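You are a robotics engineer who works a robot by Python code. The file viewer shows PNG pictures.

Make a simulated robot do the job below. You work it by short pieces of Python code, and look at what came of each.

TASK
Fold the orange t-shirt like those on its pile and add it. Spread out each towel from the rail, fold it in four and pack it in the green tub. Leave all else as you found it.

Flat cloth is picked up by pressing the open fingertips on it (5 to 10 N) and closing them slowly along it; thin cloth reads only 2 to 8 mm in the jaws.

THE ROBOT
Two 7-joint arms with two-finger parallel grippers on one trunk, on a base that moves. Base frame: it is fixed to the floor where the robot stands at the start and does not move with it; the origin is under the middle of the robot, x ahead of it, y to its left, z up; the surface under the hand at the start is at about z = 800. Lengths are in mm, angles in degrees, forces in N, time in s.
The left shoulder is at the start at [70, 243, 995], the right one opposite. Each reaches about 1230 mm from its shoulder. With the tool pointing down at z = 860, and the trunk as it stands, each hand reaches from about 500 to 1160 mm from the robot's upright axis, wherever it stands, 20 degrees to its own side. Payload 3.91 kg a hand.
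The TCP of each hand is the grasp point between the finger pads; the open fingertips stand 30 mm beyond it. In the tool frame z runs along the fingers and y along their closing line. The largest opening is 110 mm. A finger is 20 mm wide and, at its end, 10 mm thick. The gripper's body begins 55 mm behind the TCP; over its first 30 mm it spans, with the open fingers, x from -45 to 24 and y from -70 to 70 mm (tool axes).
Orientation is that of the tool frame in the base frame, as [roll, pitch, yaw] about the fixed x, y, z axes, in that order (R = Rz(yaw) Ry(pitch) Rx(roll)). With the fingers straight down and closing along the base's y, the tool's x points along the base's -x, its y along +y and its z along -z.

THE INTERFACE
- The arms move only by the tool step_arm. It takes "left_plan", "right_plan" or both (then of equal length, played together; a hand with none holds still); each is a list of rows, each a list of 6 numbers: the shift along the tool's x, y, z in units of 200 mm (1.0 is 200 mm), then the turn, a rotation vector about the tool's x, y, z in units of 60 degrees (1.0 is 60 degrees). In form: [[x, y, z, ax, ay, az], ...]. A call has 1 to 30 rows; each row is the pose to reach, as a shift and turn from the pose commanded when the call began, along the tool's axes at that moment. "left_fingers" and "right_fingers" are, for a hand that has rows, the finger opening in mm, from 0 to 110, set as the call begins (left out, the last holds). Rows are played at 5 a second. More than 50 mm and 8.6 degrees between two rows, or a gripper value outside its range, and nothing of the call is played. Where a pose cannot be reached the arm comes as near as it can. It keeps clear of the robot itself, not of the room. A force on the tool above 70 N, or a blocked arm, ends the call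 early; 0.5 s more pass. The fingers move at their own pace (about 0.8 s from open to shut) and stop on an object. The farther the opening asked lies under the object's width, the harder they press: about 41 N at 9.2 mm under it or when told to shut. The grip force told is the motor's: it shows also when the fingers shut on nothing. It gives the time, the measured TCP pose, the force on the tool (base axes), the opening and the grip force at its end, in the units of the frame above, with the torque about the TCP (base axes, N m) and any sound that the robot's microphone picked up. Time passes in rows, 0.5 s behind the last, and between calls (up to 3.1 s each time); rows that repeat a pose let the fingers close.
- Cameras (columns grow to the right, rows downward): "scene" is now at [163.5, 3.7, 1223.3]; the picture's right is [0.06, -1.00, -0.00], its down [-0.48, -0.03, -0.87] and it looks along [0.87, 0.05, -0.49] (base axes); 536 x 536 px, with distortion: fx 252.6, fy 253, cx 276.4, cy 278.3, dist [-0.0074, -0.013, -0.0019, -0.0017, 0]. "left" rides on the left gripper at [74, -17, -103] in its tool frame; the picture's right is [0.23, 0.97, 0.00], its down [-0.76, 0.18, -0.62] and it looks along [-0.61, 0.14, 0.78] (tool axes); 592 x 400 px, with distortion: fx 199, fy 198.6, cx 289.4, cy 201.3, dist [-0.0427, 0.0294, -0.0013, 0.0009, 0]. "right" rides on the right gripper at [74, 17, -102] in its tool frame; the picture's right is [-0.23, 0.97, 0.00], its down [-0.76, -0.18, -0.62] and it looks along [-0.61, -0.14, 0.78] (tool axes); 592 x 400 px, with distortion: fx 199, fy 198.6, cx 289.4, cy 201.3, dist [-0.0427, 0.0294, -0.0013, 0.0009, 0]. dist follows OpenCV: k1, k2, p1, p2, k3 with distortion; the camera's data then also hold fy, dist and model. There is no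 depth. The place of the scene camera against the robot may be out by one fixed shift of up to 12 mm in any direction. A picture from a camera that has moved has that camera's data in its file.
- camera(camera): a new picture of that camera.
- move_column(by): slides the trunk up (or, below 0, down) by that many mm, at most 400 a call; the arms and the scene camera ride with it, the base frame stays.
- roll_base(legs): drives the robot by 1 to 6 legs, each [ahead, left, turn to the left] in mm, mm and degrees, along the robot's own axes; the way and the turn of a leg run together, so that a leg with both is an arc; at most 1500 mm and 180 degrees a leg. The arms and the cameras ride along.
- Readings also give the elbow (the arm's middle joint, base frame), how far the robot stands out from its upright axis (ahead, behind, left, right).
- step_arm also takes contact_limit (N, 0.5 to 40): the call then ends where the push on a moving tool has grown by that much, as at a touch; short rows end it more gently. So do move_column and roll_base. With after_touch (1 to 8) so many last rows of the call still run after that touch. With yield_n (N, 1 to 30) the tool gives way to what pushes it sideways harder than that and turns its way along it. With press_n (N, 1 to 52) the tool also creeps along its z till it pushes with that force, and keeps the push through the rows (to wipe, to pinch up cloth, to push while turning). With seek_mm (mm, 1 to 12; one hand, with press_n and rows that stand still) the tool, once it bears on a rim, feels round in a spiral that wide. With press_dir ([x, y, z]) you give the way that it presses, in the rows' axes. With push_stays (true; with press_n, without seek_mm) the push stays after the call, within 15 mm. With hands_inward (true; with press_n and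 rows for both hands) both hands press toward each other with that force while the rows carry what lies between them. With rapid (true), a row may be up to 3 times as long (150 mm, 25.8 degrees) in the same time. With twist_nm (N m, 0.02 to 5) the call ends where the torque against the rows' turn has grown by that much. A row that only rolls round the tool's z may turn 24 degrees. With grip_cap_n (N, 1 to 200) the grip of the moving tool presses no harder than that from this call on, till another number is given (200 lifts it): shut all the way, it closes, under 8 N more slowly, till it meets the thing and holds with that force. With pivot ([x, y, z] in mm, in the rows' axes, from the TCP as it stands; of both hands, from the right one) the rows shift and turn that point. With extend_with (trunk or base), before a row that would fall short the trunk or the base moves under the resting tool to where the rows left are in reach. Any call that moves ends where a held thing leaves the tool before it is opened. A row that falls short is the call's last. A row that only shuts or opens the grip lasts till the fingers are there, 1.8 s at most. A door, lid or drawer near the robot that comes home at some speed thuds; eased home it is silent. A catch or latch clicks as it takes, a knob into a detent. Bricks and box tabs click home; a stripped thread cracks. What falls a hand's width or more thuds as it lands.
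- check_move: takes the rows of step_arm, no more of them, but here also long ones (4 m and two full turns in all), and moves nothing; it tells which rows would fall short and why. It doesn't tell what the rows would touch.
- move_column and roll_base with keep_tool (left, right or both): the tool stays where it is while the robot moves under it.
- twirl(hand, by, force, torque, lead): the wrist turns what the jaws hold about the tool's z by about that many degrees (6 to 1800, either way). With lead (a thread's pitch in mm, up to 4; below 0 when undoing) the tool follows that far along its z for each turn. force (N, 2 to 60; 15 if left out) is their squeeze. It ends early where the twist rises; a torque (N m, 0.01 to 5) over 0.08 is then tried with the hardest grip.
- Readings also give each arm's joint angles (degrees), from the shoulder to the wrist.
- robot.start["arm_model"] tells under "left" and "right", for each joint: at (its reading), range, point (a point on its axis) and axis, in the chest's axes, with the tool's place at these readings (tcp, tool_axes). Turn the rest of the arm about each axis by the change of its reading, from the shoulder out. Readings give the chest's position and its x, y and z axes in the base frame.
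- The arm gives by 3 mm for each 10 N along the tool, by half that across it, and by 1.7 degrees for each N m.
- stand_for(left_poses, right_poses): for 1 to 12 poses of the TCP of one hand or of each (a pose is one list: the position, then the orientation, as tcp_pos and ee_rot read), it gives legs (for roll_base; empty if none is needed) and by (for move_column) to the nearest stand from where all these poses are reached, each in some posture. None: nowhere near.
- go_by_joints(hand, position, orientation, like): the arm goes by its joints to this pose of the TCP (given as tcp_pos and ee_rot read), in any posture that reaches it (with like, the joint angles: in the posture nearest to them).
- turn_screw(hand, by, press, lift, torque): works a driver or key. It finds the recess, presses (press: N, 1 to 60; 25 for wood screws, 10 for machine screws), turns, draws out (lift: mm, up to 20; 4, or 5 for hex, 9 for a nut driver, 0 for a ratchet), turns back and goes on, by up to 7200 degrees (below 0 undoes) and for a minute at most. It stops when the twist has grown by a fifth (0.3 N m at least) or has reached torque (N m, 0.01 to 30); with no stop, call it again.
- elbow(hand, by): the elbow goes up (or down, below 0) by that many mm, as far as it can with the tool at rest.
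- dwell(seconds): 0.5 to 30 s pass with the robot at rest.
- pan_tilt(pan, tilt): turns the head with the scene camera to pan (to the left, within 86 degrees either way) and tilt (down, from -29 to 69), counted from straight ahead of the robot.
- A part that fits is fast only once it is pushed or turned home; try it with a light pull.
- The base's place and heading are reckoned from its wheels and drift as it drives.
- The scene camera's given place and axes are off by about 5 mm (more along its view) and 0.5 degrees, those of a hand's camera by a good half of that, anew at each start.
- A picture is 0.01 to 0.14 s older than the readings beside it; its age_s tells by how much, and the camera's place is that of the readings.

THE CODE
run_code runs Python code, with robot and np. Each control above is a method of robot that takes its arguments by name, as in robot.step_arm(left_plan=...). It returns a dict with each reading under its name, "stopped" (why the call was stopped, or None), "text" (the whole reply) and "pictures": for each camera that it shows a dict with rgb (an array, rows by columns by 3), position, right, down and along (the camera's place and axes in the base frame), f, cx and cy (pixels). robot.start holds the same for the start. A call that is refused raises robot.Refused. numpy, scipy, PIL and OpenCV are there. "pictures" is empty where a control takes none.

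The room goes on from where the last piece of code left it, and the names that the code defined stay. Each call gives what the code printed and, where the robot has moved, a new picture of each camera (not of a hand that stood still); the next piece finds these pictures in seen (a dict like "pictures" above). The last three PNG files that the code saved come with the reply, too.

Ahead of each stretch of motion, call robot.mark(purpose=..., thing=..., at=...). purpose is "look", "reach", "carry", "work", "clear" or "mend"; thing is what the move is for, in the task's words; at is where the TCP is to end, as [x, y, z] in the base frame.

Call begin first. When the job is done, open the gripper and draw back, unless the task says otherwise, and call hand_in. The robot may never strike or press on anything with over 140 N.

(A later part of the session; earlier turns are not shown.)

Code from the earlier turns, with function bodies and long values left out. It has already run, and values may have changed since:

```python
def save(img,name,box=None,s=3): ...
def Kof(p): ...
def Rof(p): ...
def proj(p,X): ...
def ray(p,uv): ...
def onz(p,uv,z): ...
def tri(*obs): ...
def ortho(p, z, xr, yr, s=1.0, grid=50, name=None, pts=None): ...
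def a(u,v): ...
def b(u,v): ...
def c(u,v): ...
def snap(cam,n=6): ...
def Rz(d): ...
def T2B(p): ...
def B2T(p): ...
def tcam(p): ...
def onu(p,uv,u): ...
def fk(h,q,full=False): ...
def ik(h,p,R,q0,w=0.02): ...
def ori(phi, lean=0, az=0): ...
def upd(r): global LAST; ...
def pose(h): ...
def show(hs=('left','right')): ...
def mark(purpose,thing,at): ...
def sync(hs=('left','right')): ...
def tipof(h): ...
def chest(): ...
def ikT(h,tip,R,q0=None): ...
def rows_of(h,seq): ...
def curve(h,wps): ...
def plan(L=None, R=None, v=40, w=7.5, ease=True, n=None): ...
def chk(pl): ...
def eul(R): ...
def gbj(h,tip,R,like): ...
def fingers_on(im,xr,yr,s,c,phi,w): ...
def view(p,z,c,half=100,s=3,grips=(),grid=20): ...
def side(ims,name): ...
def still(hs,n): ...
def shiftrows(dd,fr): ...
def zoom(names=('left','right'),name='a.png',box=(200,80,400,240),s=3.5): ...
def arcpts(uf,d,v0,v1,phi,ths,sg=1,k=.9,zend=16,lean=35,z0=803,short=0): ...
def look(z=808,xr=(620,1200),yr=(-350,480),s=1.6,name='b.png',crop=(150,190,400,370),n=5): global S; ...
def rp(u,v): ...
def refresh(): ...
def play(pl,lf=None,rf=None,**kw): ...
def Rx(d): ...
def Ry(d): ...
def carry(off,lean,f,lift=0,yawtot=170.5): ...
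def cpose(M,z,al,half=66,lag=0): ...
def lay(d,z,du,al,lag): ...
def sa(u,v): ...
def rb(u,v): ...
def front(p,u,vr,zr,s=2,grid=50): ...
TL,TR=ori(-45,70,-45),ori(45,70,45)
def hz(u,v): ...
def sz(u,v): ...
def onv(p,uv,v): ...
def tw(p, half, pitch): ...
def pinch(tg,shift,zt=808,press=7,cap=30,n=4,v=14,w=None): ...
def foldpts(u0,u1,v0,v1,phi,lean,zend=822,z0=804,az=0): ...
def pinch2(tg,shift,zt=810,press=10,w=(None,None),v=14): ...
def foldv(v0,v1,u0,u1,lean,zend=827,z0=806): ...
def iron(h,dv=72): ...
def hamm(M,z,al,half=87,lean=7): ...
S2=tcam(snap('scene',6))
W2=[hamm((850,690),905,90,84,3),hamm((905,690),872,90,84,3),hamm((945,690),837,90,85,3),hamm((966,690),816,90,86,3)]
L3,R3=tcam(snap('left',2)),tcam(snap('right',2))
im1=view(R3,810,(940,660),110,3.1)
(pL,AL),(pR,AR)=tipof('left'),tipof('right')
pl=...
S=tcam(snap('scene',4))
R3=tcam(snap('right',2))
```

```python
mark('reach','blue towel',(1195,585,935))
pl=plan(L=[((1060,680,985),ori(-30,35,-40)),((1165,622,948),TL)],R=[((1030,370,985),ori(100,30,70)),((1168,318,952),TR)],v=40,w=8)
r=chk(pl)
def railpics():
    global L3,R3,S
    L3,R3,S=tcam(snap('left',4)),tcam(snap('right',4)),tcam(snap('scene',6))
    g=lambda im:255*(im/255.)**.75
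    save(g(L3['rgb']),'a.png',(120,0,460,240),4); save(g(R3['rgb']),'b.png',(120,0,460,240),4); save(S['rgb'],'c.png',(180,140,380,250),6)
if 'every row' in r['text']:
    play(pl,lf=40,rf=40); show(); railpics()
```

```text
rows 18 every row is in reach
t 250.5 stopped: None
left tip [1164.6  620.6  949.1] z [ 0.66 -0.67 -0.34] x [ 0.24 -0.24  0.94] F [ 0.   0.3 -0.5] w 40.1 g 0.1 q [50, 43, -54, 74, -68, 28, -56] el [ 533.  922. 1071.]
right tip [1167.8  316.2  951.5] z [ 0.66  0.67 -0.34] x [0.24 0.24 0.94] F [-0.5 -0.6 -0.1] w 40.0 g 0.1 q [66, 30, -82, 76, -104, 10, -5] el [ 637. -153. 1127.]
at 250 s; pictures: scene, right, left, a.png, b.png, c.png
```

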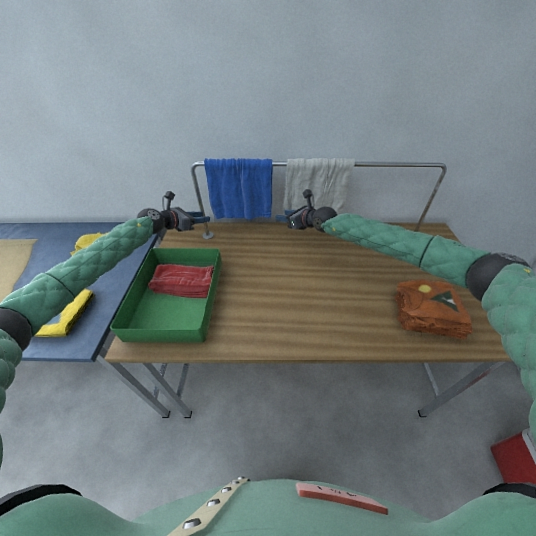

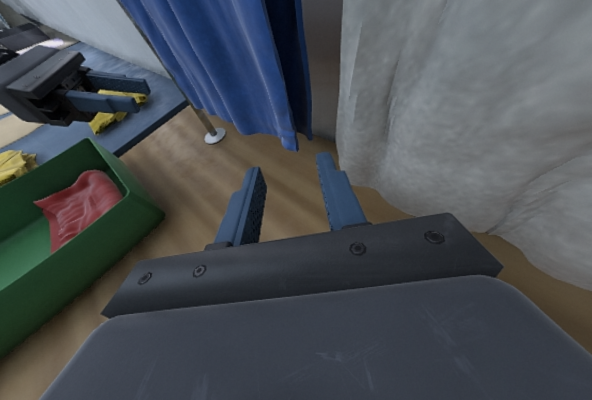

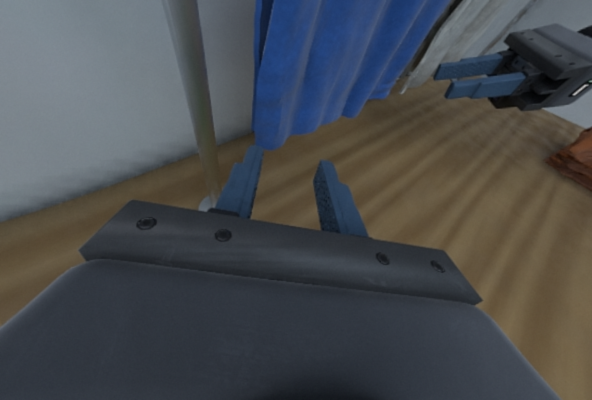

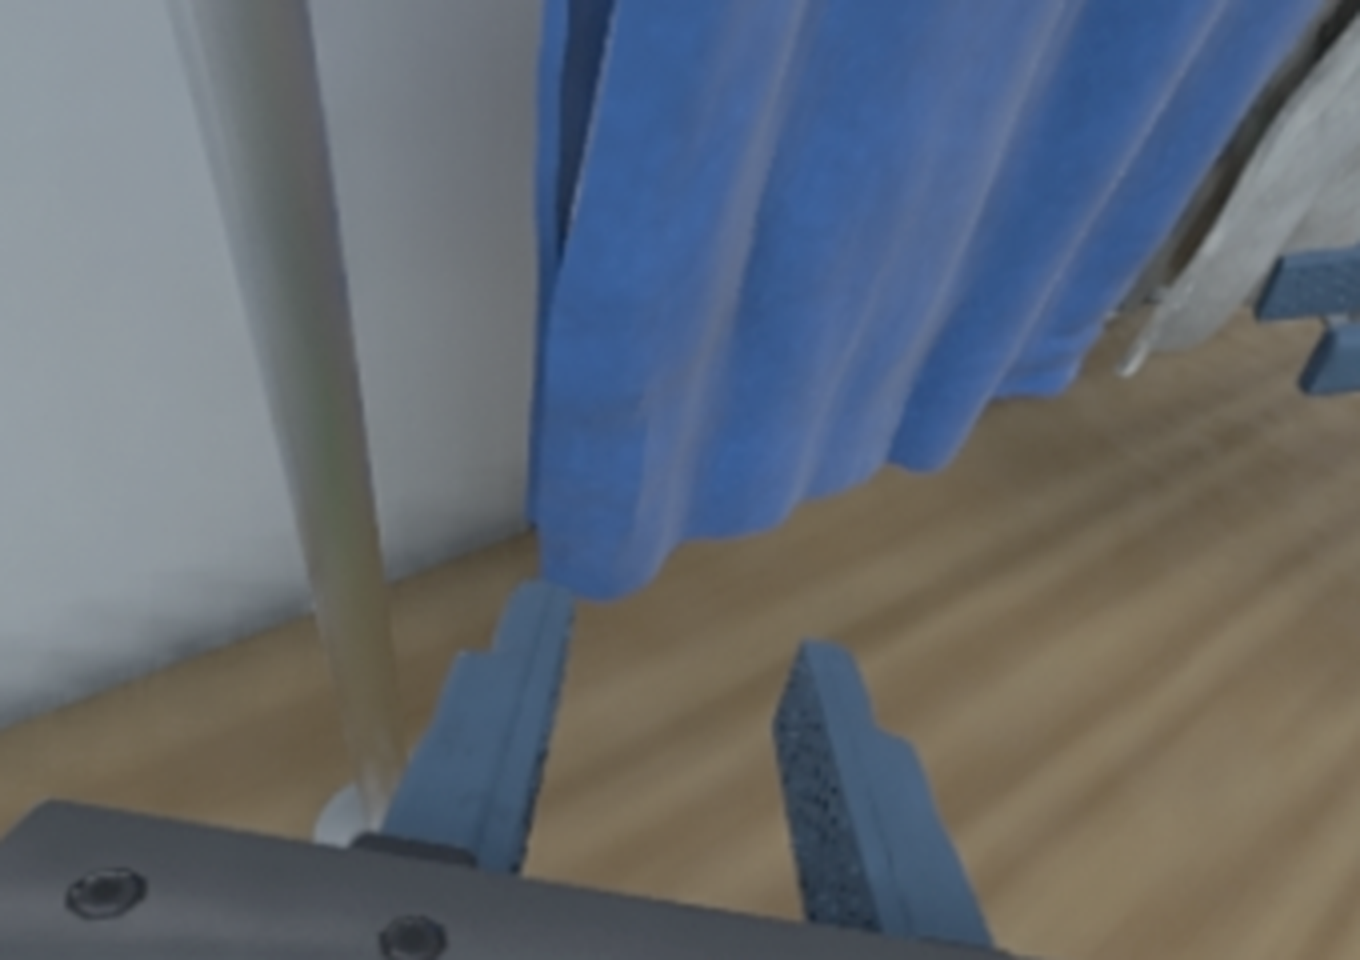

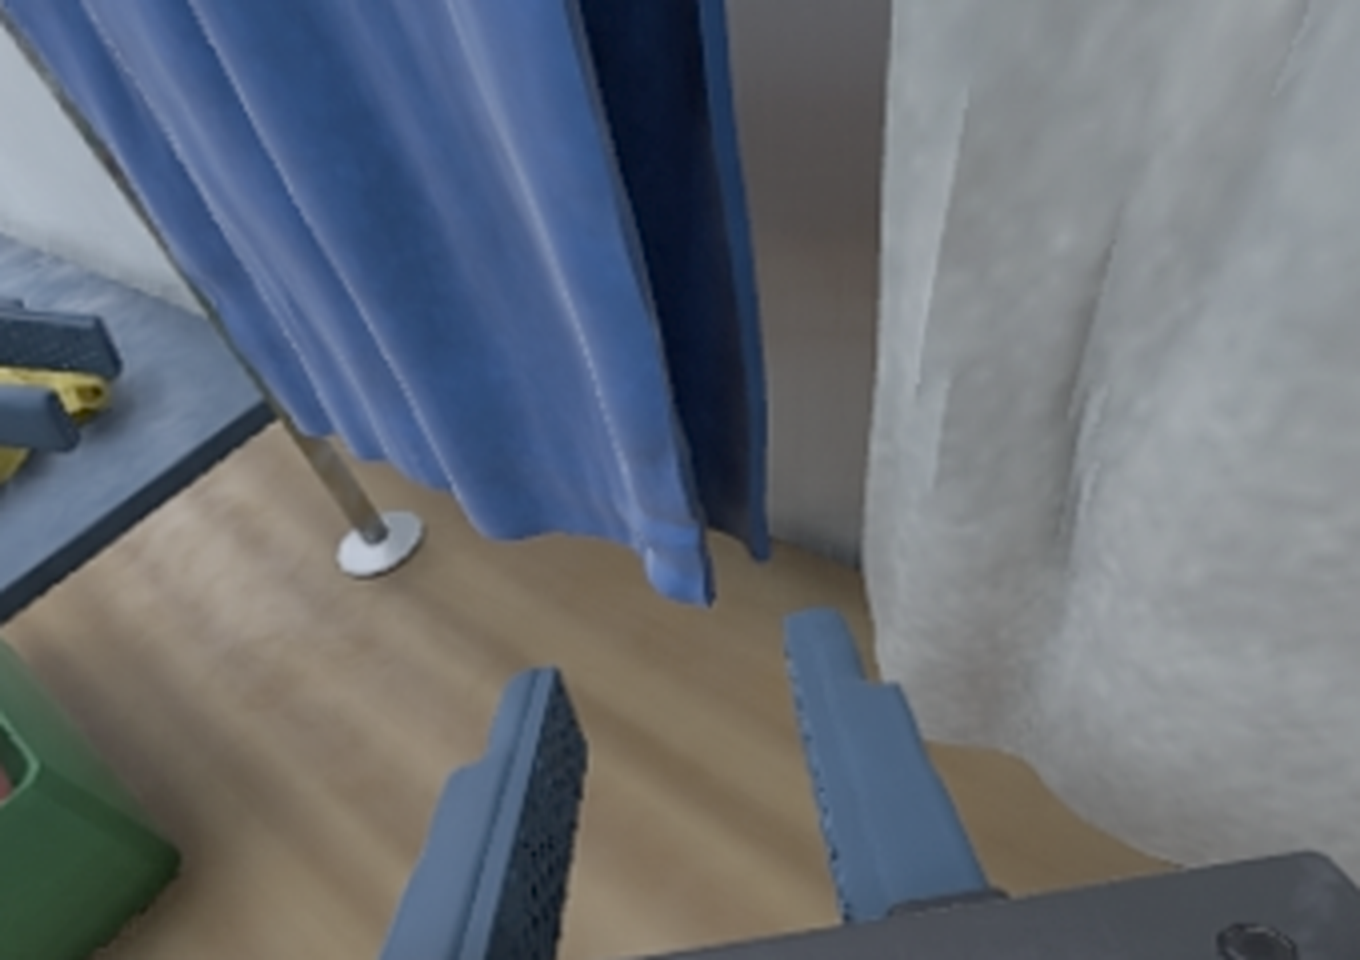

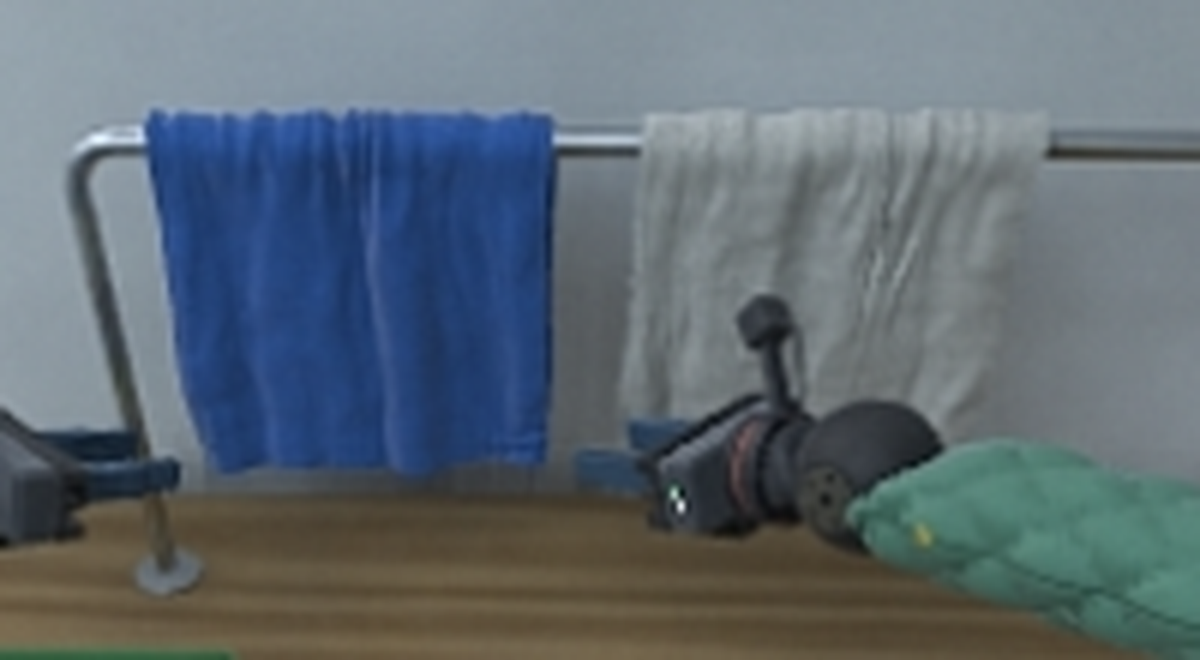

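```python
def sz(u,v): return (180+u/6-.42,140+v/6-.42)
print('FR',tri((R3,hz(713,604)),(S,sz(545,462))),tri((R3,hz(713,604)),(L3,hz(1068,392))))
print('scene left edge',onu(S,[sz(218,470),sz(198,440),sz(182,380),sz(170,280)],1222).round())
for v in (586,591,596): print('L v',v,'front',onv(L3,[hz(541,565),hz(540,420),hz(555,290),hz(612,0)],v).round().tolist(),'back',onv(L3,[hz(530,525),hz(538,250),hz(543,0)],v).round().tolist())
for v in (345,350,355): print('R v',v,'front',onv(R3,[hz(713,604),hz(700,500),hz(672,380)],v).round().tolist(),'back',onv(R3,[hz(770,560),hz(768,400)],v).round().tolist())
print('post',onz(L3,[hz(372,832)],806),tri((L3,hz(372,832)),(R3,hz(380,542)),(S,sz(168,572))))
print('FL fold',tri((L3,hz(600,600)),(R3,hz(310,436))))
print('white FL',tri((L3,hz(1125,376)),(S2,proj(S2,(1215,294,906))[0])))
save(L3['rgb'],'a.png',(235,0,305,160),7)
```

```text
FR (array([1209.2,  352. ,  918.5]), [1.3, 1.3]) (array([1213.5,  355.2,  913.9]), [2.0, 2.0])
scene left edge [[1222.  587.  906.]
 [1222.  597.  930.]
 [1222.  600.  977.]
 [1222.  594. 1049.]]
L v 586 front [[1250.0, 586.0, 893.0], [1255.0, 586.0, 937.0], [1254.0, 586.0, 970.0], [1244.0, 586.0, 1019.0]] back [[1256.0, 586.0, 903.0], [1261.0, 586.0, 975.0], [1263.0, 586.0, 1013.0]]
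L v 591 front [[1244.0, 591.0, 900.0], [1249.0, 591.0, 943.0], [1247.0, 591.0, 974.0], [1238.0, 591.0, 1021.0]] back [[1250.0, 591.0, 910.0], [1254.0, 591.0, 979.0], [1256.0, 591.0, 1016.0]]
L v 596 front [[1237.0, 596.0, 908.0], [1243.0, 596.0, 948.0], [1241.0, 596.0, 978.0], [1233.0, 596.0, 1023.0]] back [[1243.0, 596.0, 917.0], [1247.0, 596.0, 982.0], [1249.0, 596.0, 1018.0]]
R v 345 front [[1203.0, 345.0, 926.0], [1207.0, 345.0, 954.0], [1207.0, 345.0, 982.0]] back [[1226.0, 345.0, 921.0], [1233.0, 345.0, 962.0]]
R v 350 front [[1207.0, 350.0, 919.0], [1211.0, 350.0, 949.0], [1212.0, 350.0, 978.0]] back [[1231.0, 350.0, 915.0], [1238.0, 350.0, 957.0]]
R v 355 front [[1212.0, 355.0, 913.0], [1216.0, 355.0, 944.0], [1216.0, 355.0, 974.0]] back [[1236.0, 355.0, 908.0], [1244.0, 355.0, 952.0]]
post [[1243.67196075  654.73672289  806.        ]] (array([1237.9,  650.8,  803. ]), [7.6, 7.8, 4.7])
FL fold (array([1216.8,  587.5,  902.1]), [5.2, 5.2])
white FL (array([1215.8,  293.8,  906.6]), [0.9, 0.9])
at 250 s; pictures: a.png
```

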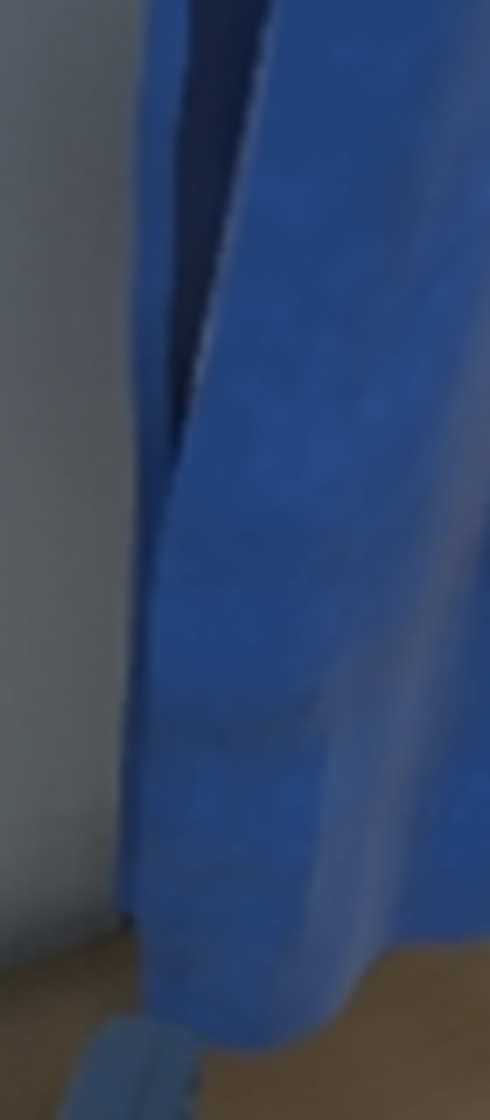

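```python
import inspect
show()
```

```text
t 250.5 stopped: None
left tip [1164.6  620.6  949.1] z [ 0.66 -0.67 -0.34] x [ 0.24 -0.24  0.94] F [ 0.   0.3 -0.5] w 40.1 g 0.1 q [50, 43, -54, 74, -68, 28, -56] el [ 533.  922. 1071.]
right tip [1167.8  316.2  951.5] z [ 0.66  0.67 -0.34] x [0.24 0.24 0.94] F [-0.5 -0.6 -0.1] w 40.0 g 0.1 q [66, 30, -82, 76, -104, 10, -5] el [ 637. -153. 1127.]
at 250 s; pictures: none, as the robot has not moved
```

```python
railpics()
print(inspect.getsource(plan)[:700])
```

```text
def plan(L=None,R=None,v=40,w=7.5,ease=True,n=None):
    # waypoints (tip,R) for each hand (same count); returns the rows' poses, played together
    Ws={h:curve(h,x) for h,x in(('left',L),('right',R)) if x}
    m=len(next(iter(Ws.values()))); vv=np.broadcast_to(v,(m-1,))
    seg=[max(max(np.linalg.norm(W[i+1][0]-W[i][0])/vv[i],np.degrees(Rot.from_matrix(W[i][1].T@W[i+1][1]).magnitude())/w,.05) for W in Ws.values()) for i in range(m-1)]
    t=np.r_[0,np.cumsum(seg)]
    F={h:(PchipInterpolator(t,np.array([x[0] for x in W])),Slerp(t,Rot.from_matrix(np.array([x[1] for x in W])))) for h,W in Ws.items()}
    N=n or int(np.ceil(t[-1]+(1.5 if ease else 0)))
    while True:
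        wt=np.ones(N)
at 250 s; pictures: a.png, b.png, c.png
```

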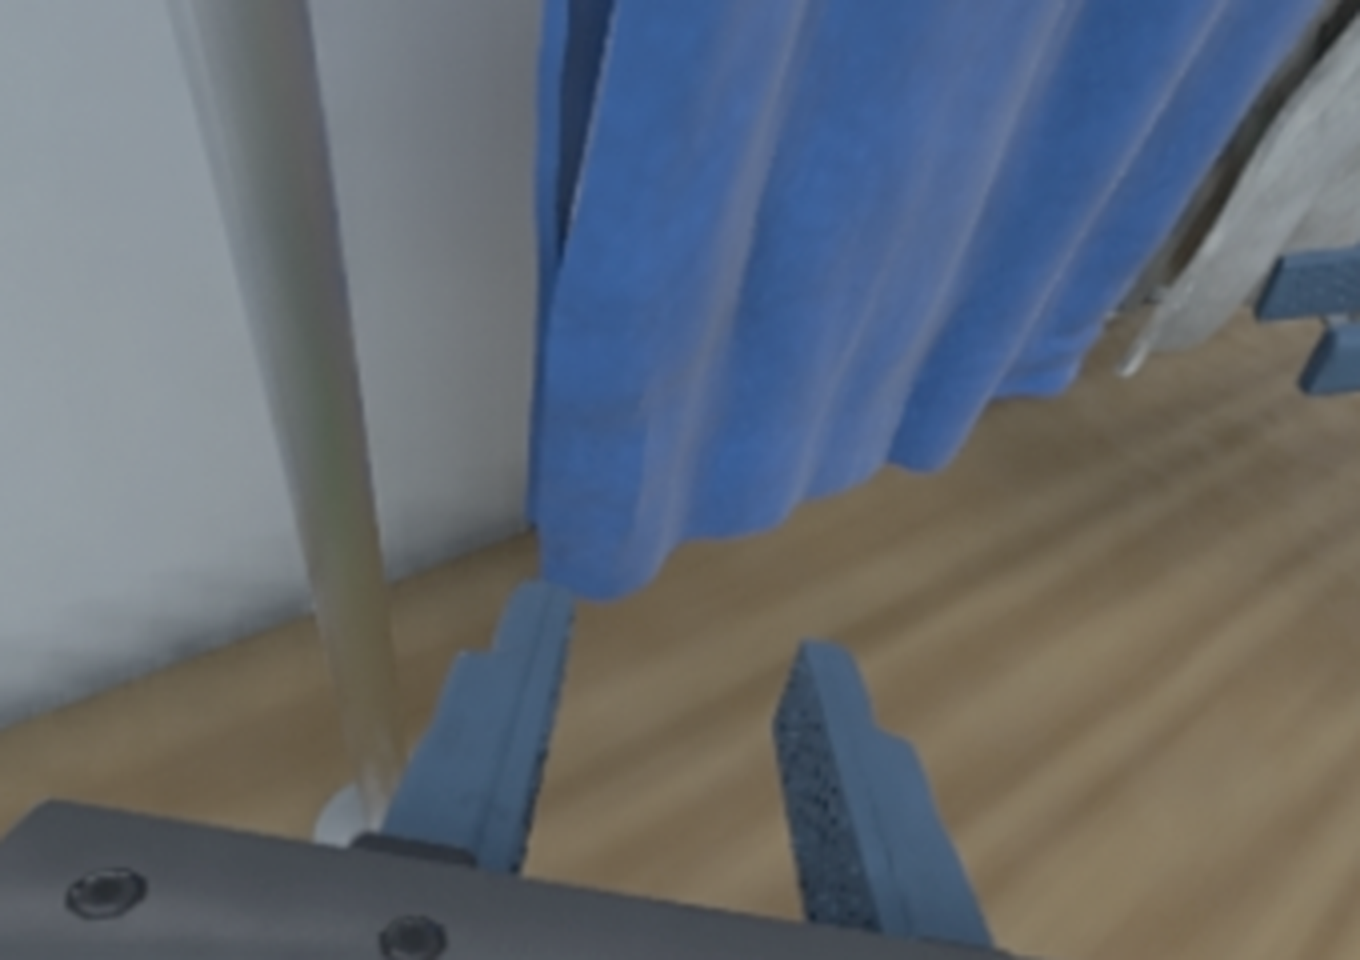

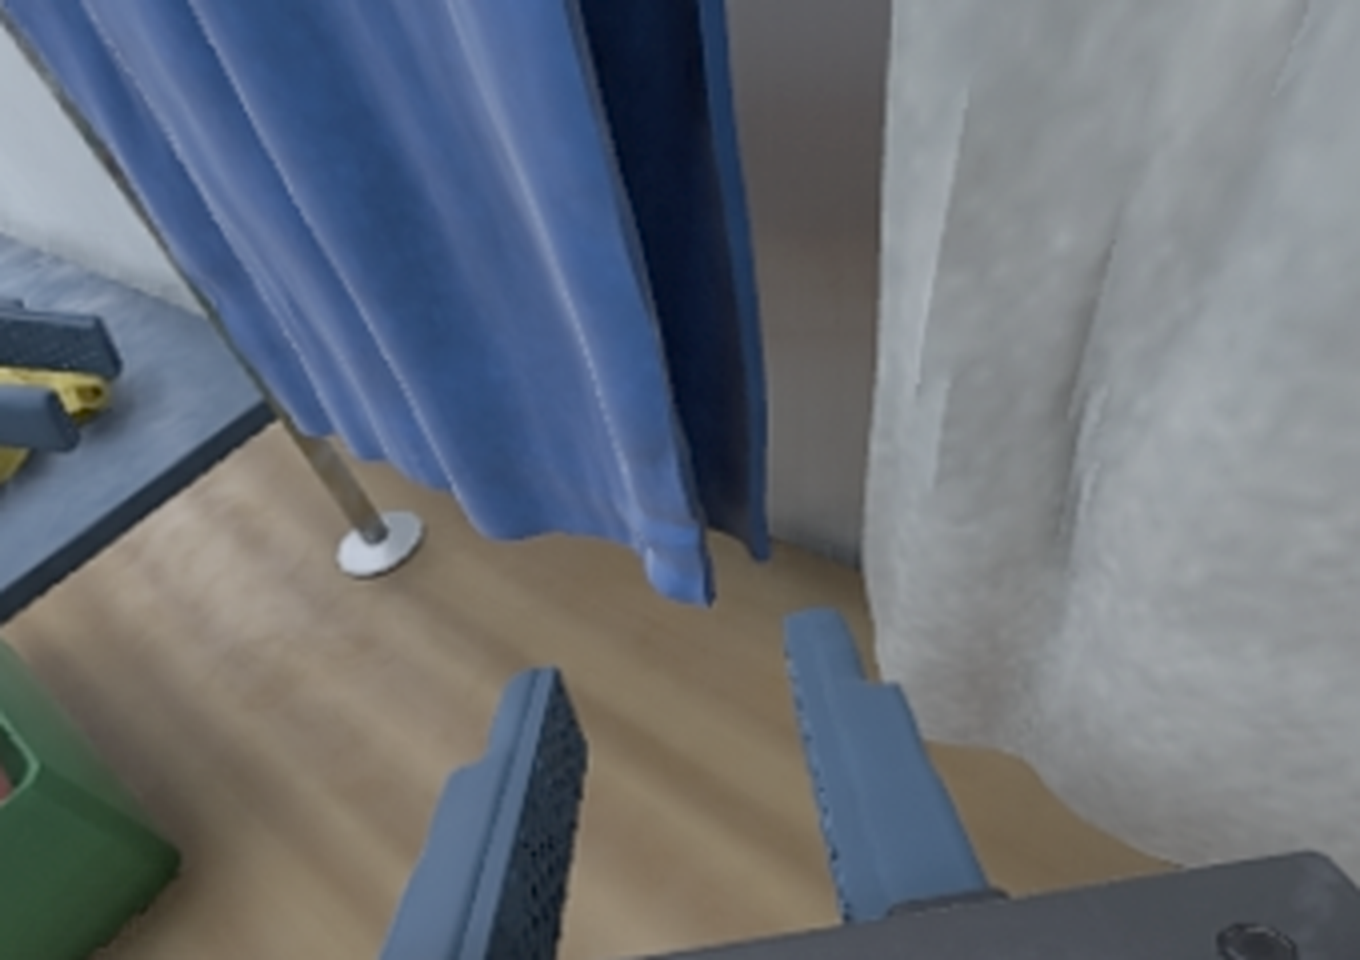

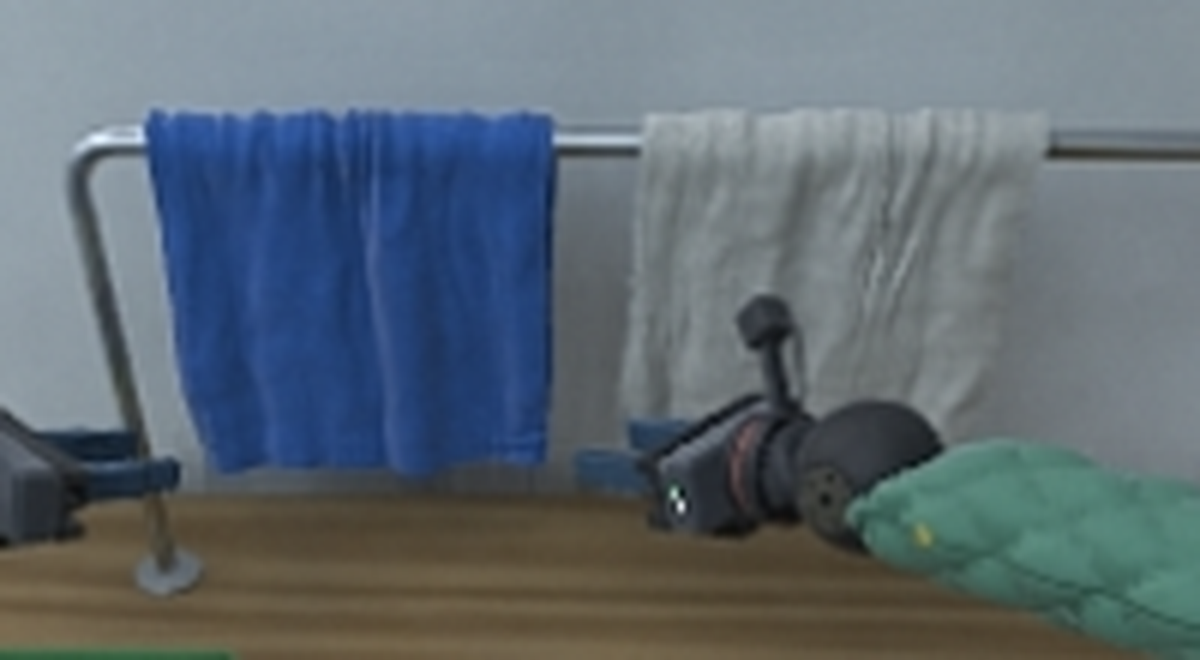

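```python
g=lambda im:255*(im/255.)**.7
save(g(L3['rgb']),'a.png',(0,0,592,400),2.2)
save(g(L3['rgb']),'b.png',(225,0,325,165),8)
S=tcam(snap('scene',12))
save(g(S['rgb']),'c.png',(188,152,248,226),16)
print(L3['position'],S['position'])
for z in (905,950,1000,1050,1100):
    print(z,[proj(L3,[(u,596,z)])[0].round(1).tolist() for u in (1215,1232,1250)],proj(S,[(1225,596,z)])[0].round(1))
```

```text
[1106.75538044  701.32550066 1063.        ] [ 284.69852466  335.60059604 1518.5       ]
905 [[266.9, 156.1], [257.6, 145.9], [248.1, 135.7]] [214.  217.6]
950 [[273.0, 120.8], [261.5, 109.5], [250.1, 98.2]] [212.1 208.4]
1000 [[283.7, 58.5], [268.5, 46.0], [253.4, 33.4]] [209.8 197.4]
1050 [[304.7, -71.8], [280.8, -87.9], [257.3, -104.8]] [207.4 185.6]
1100 [[-10000.0, -10000.0], [-10000.0, -10000.0], [-10000.0, -10000.0]] [204.8 172.9]
at 250 s; pictures: a.png, b.png, c.png
```

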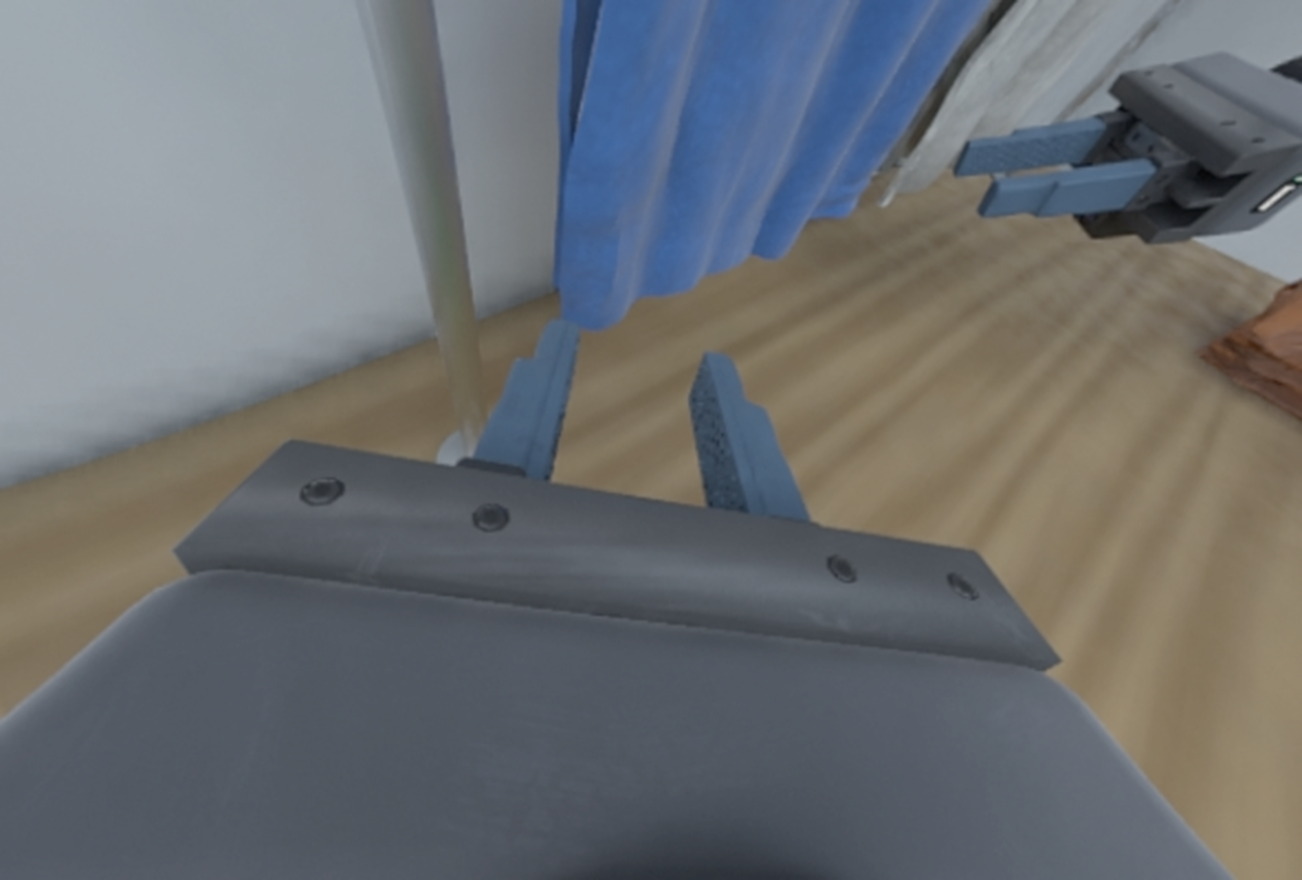

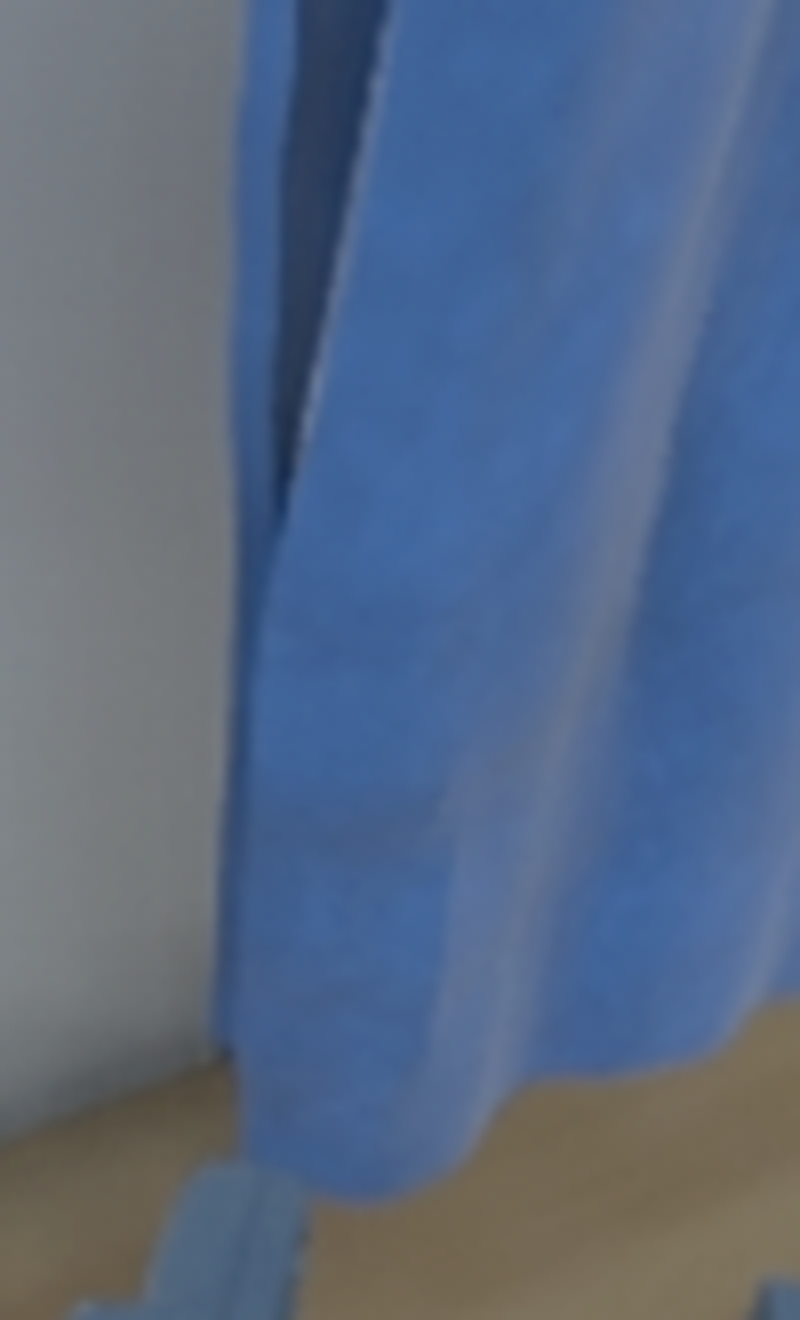

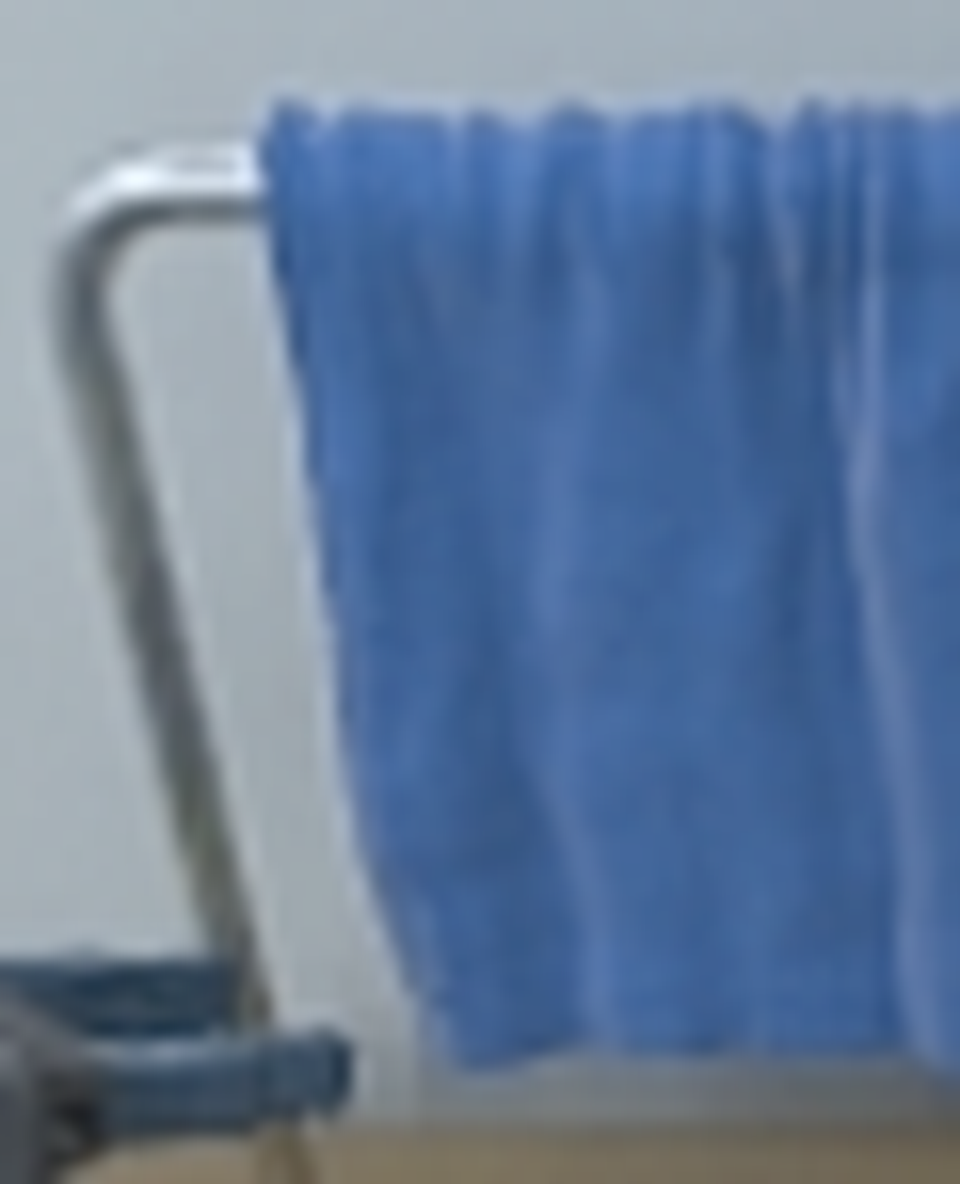

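```python
pl=plan(L=[((1180,616,1010),TL),((1203,600,1056),TL)],R=[((1195,342,939),TR),((1207,357,935),TR)],v=28)
chk(pl)
mark('reach','blue towel',(1203,600,1056))
play(pl); show()
L3o,R3o=L3,R3
railpics()
```

```text
rows 6 every row is in reach
t 252.1 stopped: None
left tip [1203.   598.4 1057.4] z [ 0.66 -0.67 -0.34] x [ 0.24 -0.24  0.94] F [-0.1  0.4 -0.4] w 40.1 g 0.0 q [60, 43, -58, 73, -73, 31, -44] el [ 575.  916. 1128.]
right tip [1207.3  355.2  934.3] z [ 0.66  0.68 -0.34] x [0.24 0.24 0.94] F [-0.2 -0.4 -0.1] w 40.0 g 0.1 q [66, 24, -82, 66, -87, 10, -23] el [ 663.  -95. 1122.]
at 252 s; pictures: scene, right, left, a.png, b.png, c.png
```

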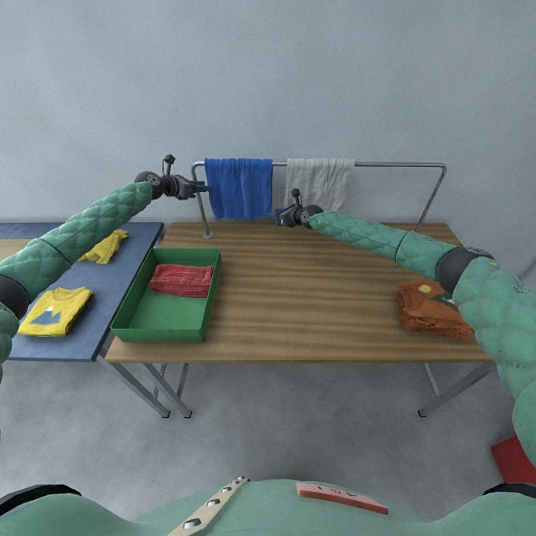

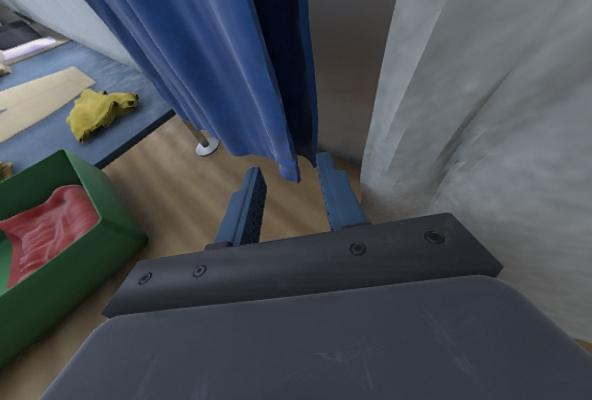

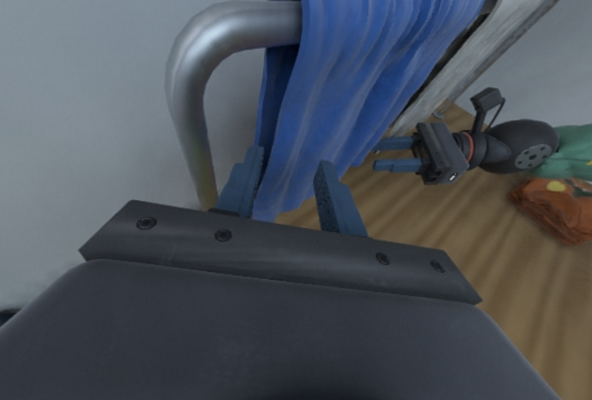

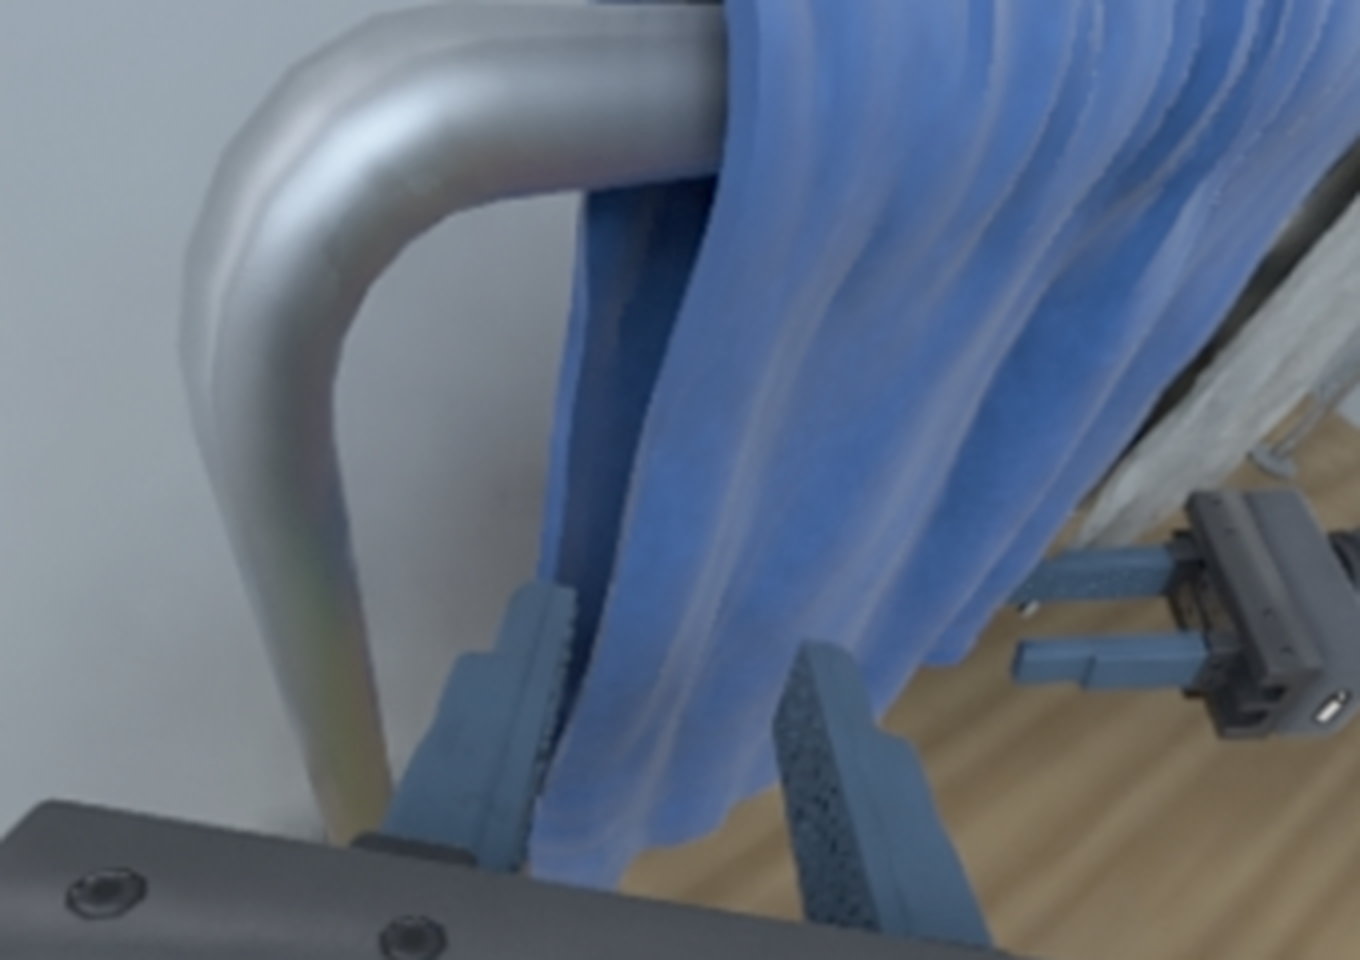

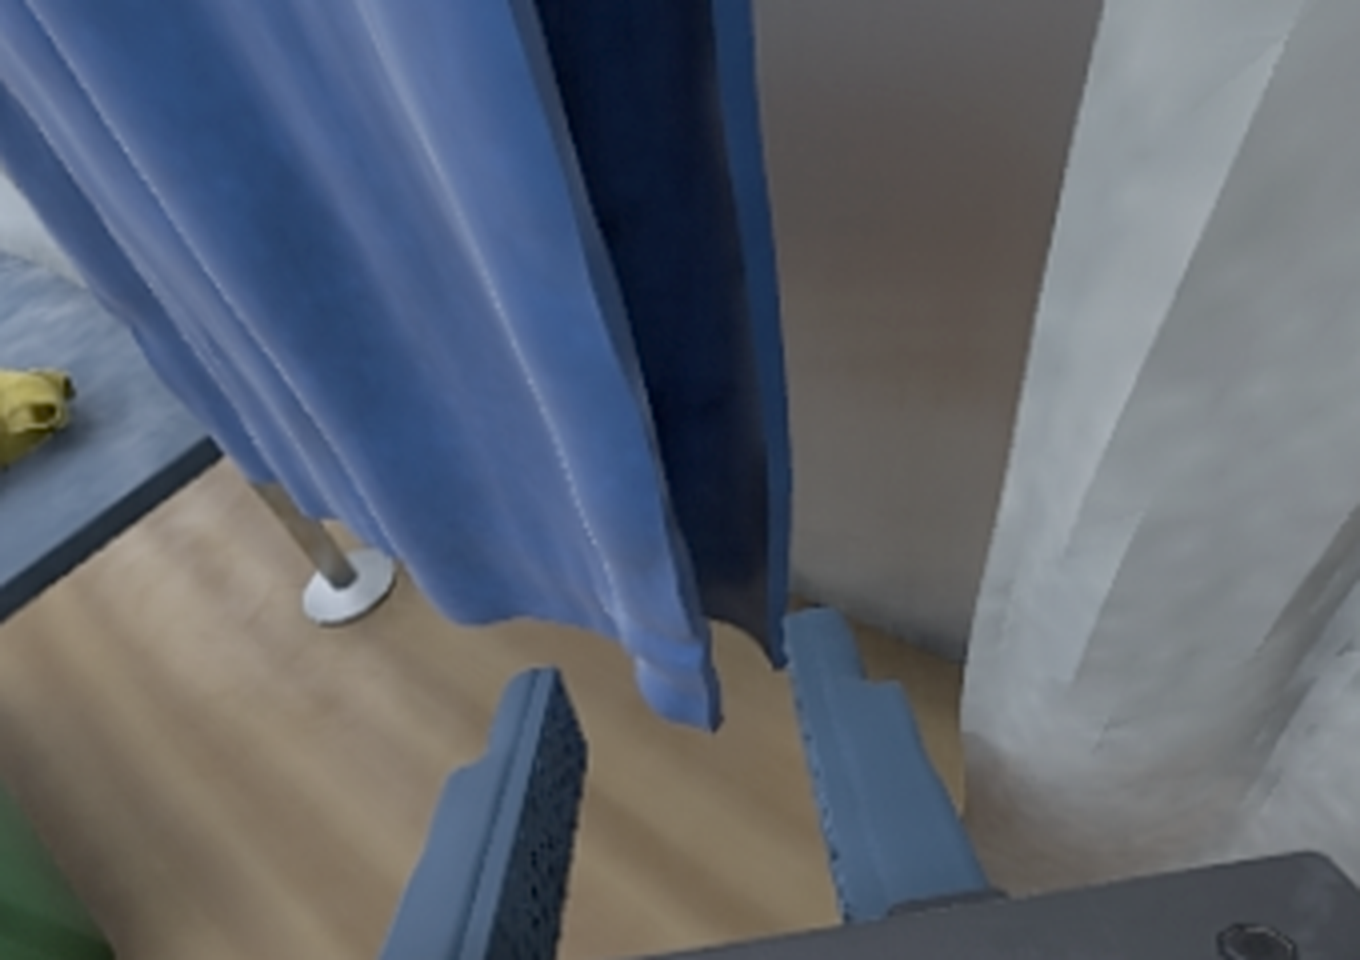

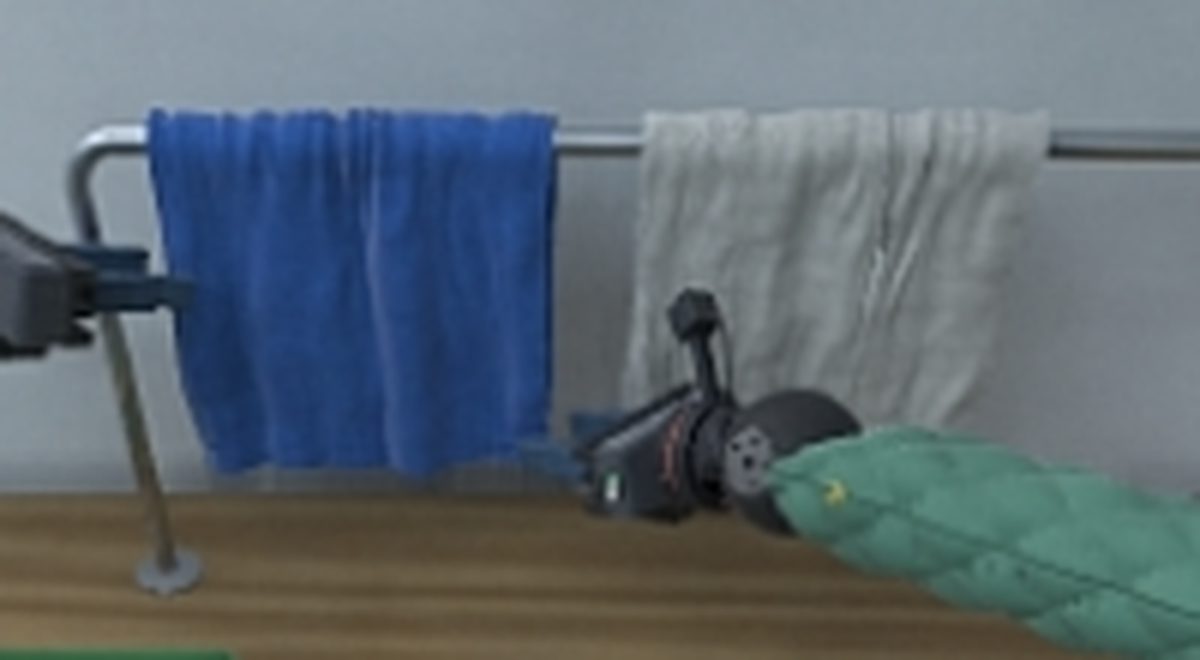

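```python
for vv in (596,602):
    print('v',vv)
    print(' front',[onv(L3,hz(*p),vv).round(0).tolist() for p in [(725,130),(715,200),(680,310),(650,400),(630,490),(612,570),(590,660),(560,740),(535,830),(528,870)]])
    print(' back ',[onv(L3,hz(*p),vv).round(0).tolist() for p in [(590,200),(588,300),(570,400),(562,500),(555,580)]])
print('R front corner',tri((R3o,hz(712,604)),(R3,hz(716,729))),'back corner',tri((R3o,hz(762,560)),(R3,hz(780,668))))
print('post',[onv(L3,hz(*p),648).round(0).tolist() for p in [(345,500),(365,640),(385,760),(235,500),(275,660),(315,790)]])
print(proj(S,[(1217,612.5,1057)]),sz(150,262),sz(168,262),onu(S,sz(168,262),1228),onu(S,sz(150,262),1217))
```

```text
v 596
 front [[[1223.0, 596.0, 1136.0]], [[1222.0, 596.0, 1130.0]], [[1224.0, 596.0, 1115.0]], [[1226.0, 596.0, 1101.0]], [[1227.0, 596.0, 1084.0]], [[1227.0, 596.0, 1065.0]], [[1229.0, 596.0, 1037.0]], [[1235.0, 596.0, 1000.0]], [[1240.0, 596.0, 943.0]], [[1241.0, 596.0, 911.0]]]
 back  [[[1245.0, 596.0, 1119.0]], [[1243.0, 596.0, 1107.0]], [[1245.0, 596.0, 1089.0]], [[1244.0, 596.0, 1069.0]], [[1244.0, 596.0, 1048.0]]]
v 602
 front [[[1217.0, 602.0, 1139.0]], [[1216.0, 602.0, 1133.0]], [[1218.0, 602.0, 1119.0]], [[1220.0, 602.0, 1106.0]], [[1221.0, 602.0, 1090.0]], [[1221.0, 602.0, 1073.0]], [[1223.0, 602.0, 1047.0]], [[1228.0, 602.0, 1012.0]], [[1233.0, 602.0, 959.0]], [[1234.0, 602.0, 930.0]]]
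 back  [[[1238.0, 602.0, 1123.0]], [[1236.0, 602.0, 1111.0]], [[1238.0, 602.0, 1095.0]], [[1237.0, 602.0, 1076.0]], [[1236.0, 602.0, 1057.0]]]
R front corner (array([1212.7,  357.2,  910.9]), [0.4, 0.4]) back corner (array([1235.4,  357.9,  907.6]), [0.2, 0.2])
post [[[1221.0, 648.0, 1104.0]], [[1222.0, 648.0, 1079.0]], [[1222.0, 648.0, 1048.0]], [[1266.0, 648.0, 1071.0]], [[1273.0, 648.0, 1023.0]], [[1276.0, 648.0, 965.0]]]
[[202.44315445 184.67829953]] (204.58, 183.24666666666667) (207.58, 183.24666666666667) [[1228.          594.66909231 1057.34321468]] [[1217.          603.13435668 1062.75077616]]
at 252 s; pictures: none, as the robot has not moved
```

```python
pl=plan(L=[((1213,588,1057),TL),((1215,570,1056),TL)],R=[((1208,369,932),TR),((1208,383,929),TR)],v=12)
mark('reach','blue towel',(1215,570,1056))
play(pl); show()
railpics()
```

```text
t 254.3 stopped: None
left tip [1215.7  568.9 1056.6] z [ 0.66 -0.67 -0.34] x [ 0.24 -0.24  0.94] F [-0.   0.8  0.1] w 40.1 g 0.1 q [61, 40, -59, 72, -75, 30, -42] el [ 591.  898. 1129.]
right tip [1207.8  382.7  929.7] z [ 0.66  0.67 -0.34] x [0.24 0.24 0.94] F [-0.5 -0.5 -0.2] w 40.0 g 0.0 q [68, 21, -85, 64, -91, 8, -18] el [ 673.  -75. 1128.]
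at 254 s; pictures: scene, right, left, a.png, b.png, c.png
```

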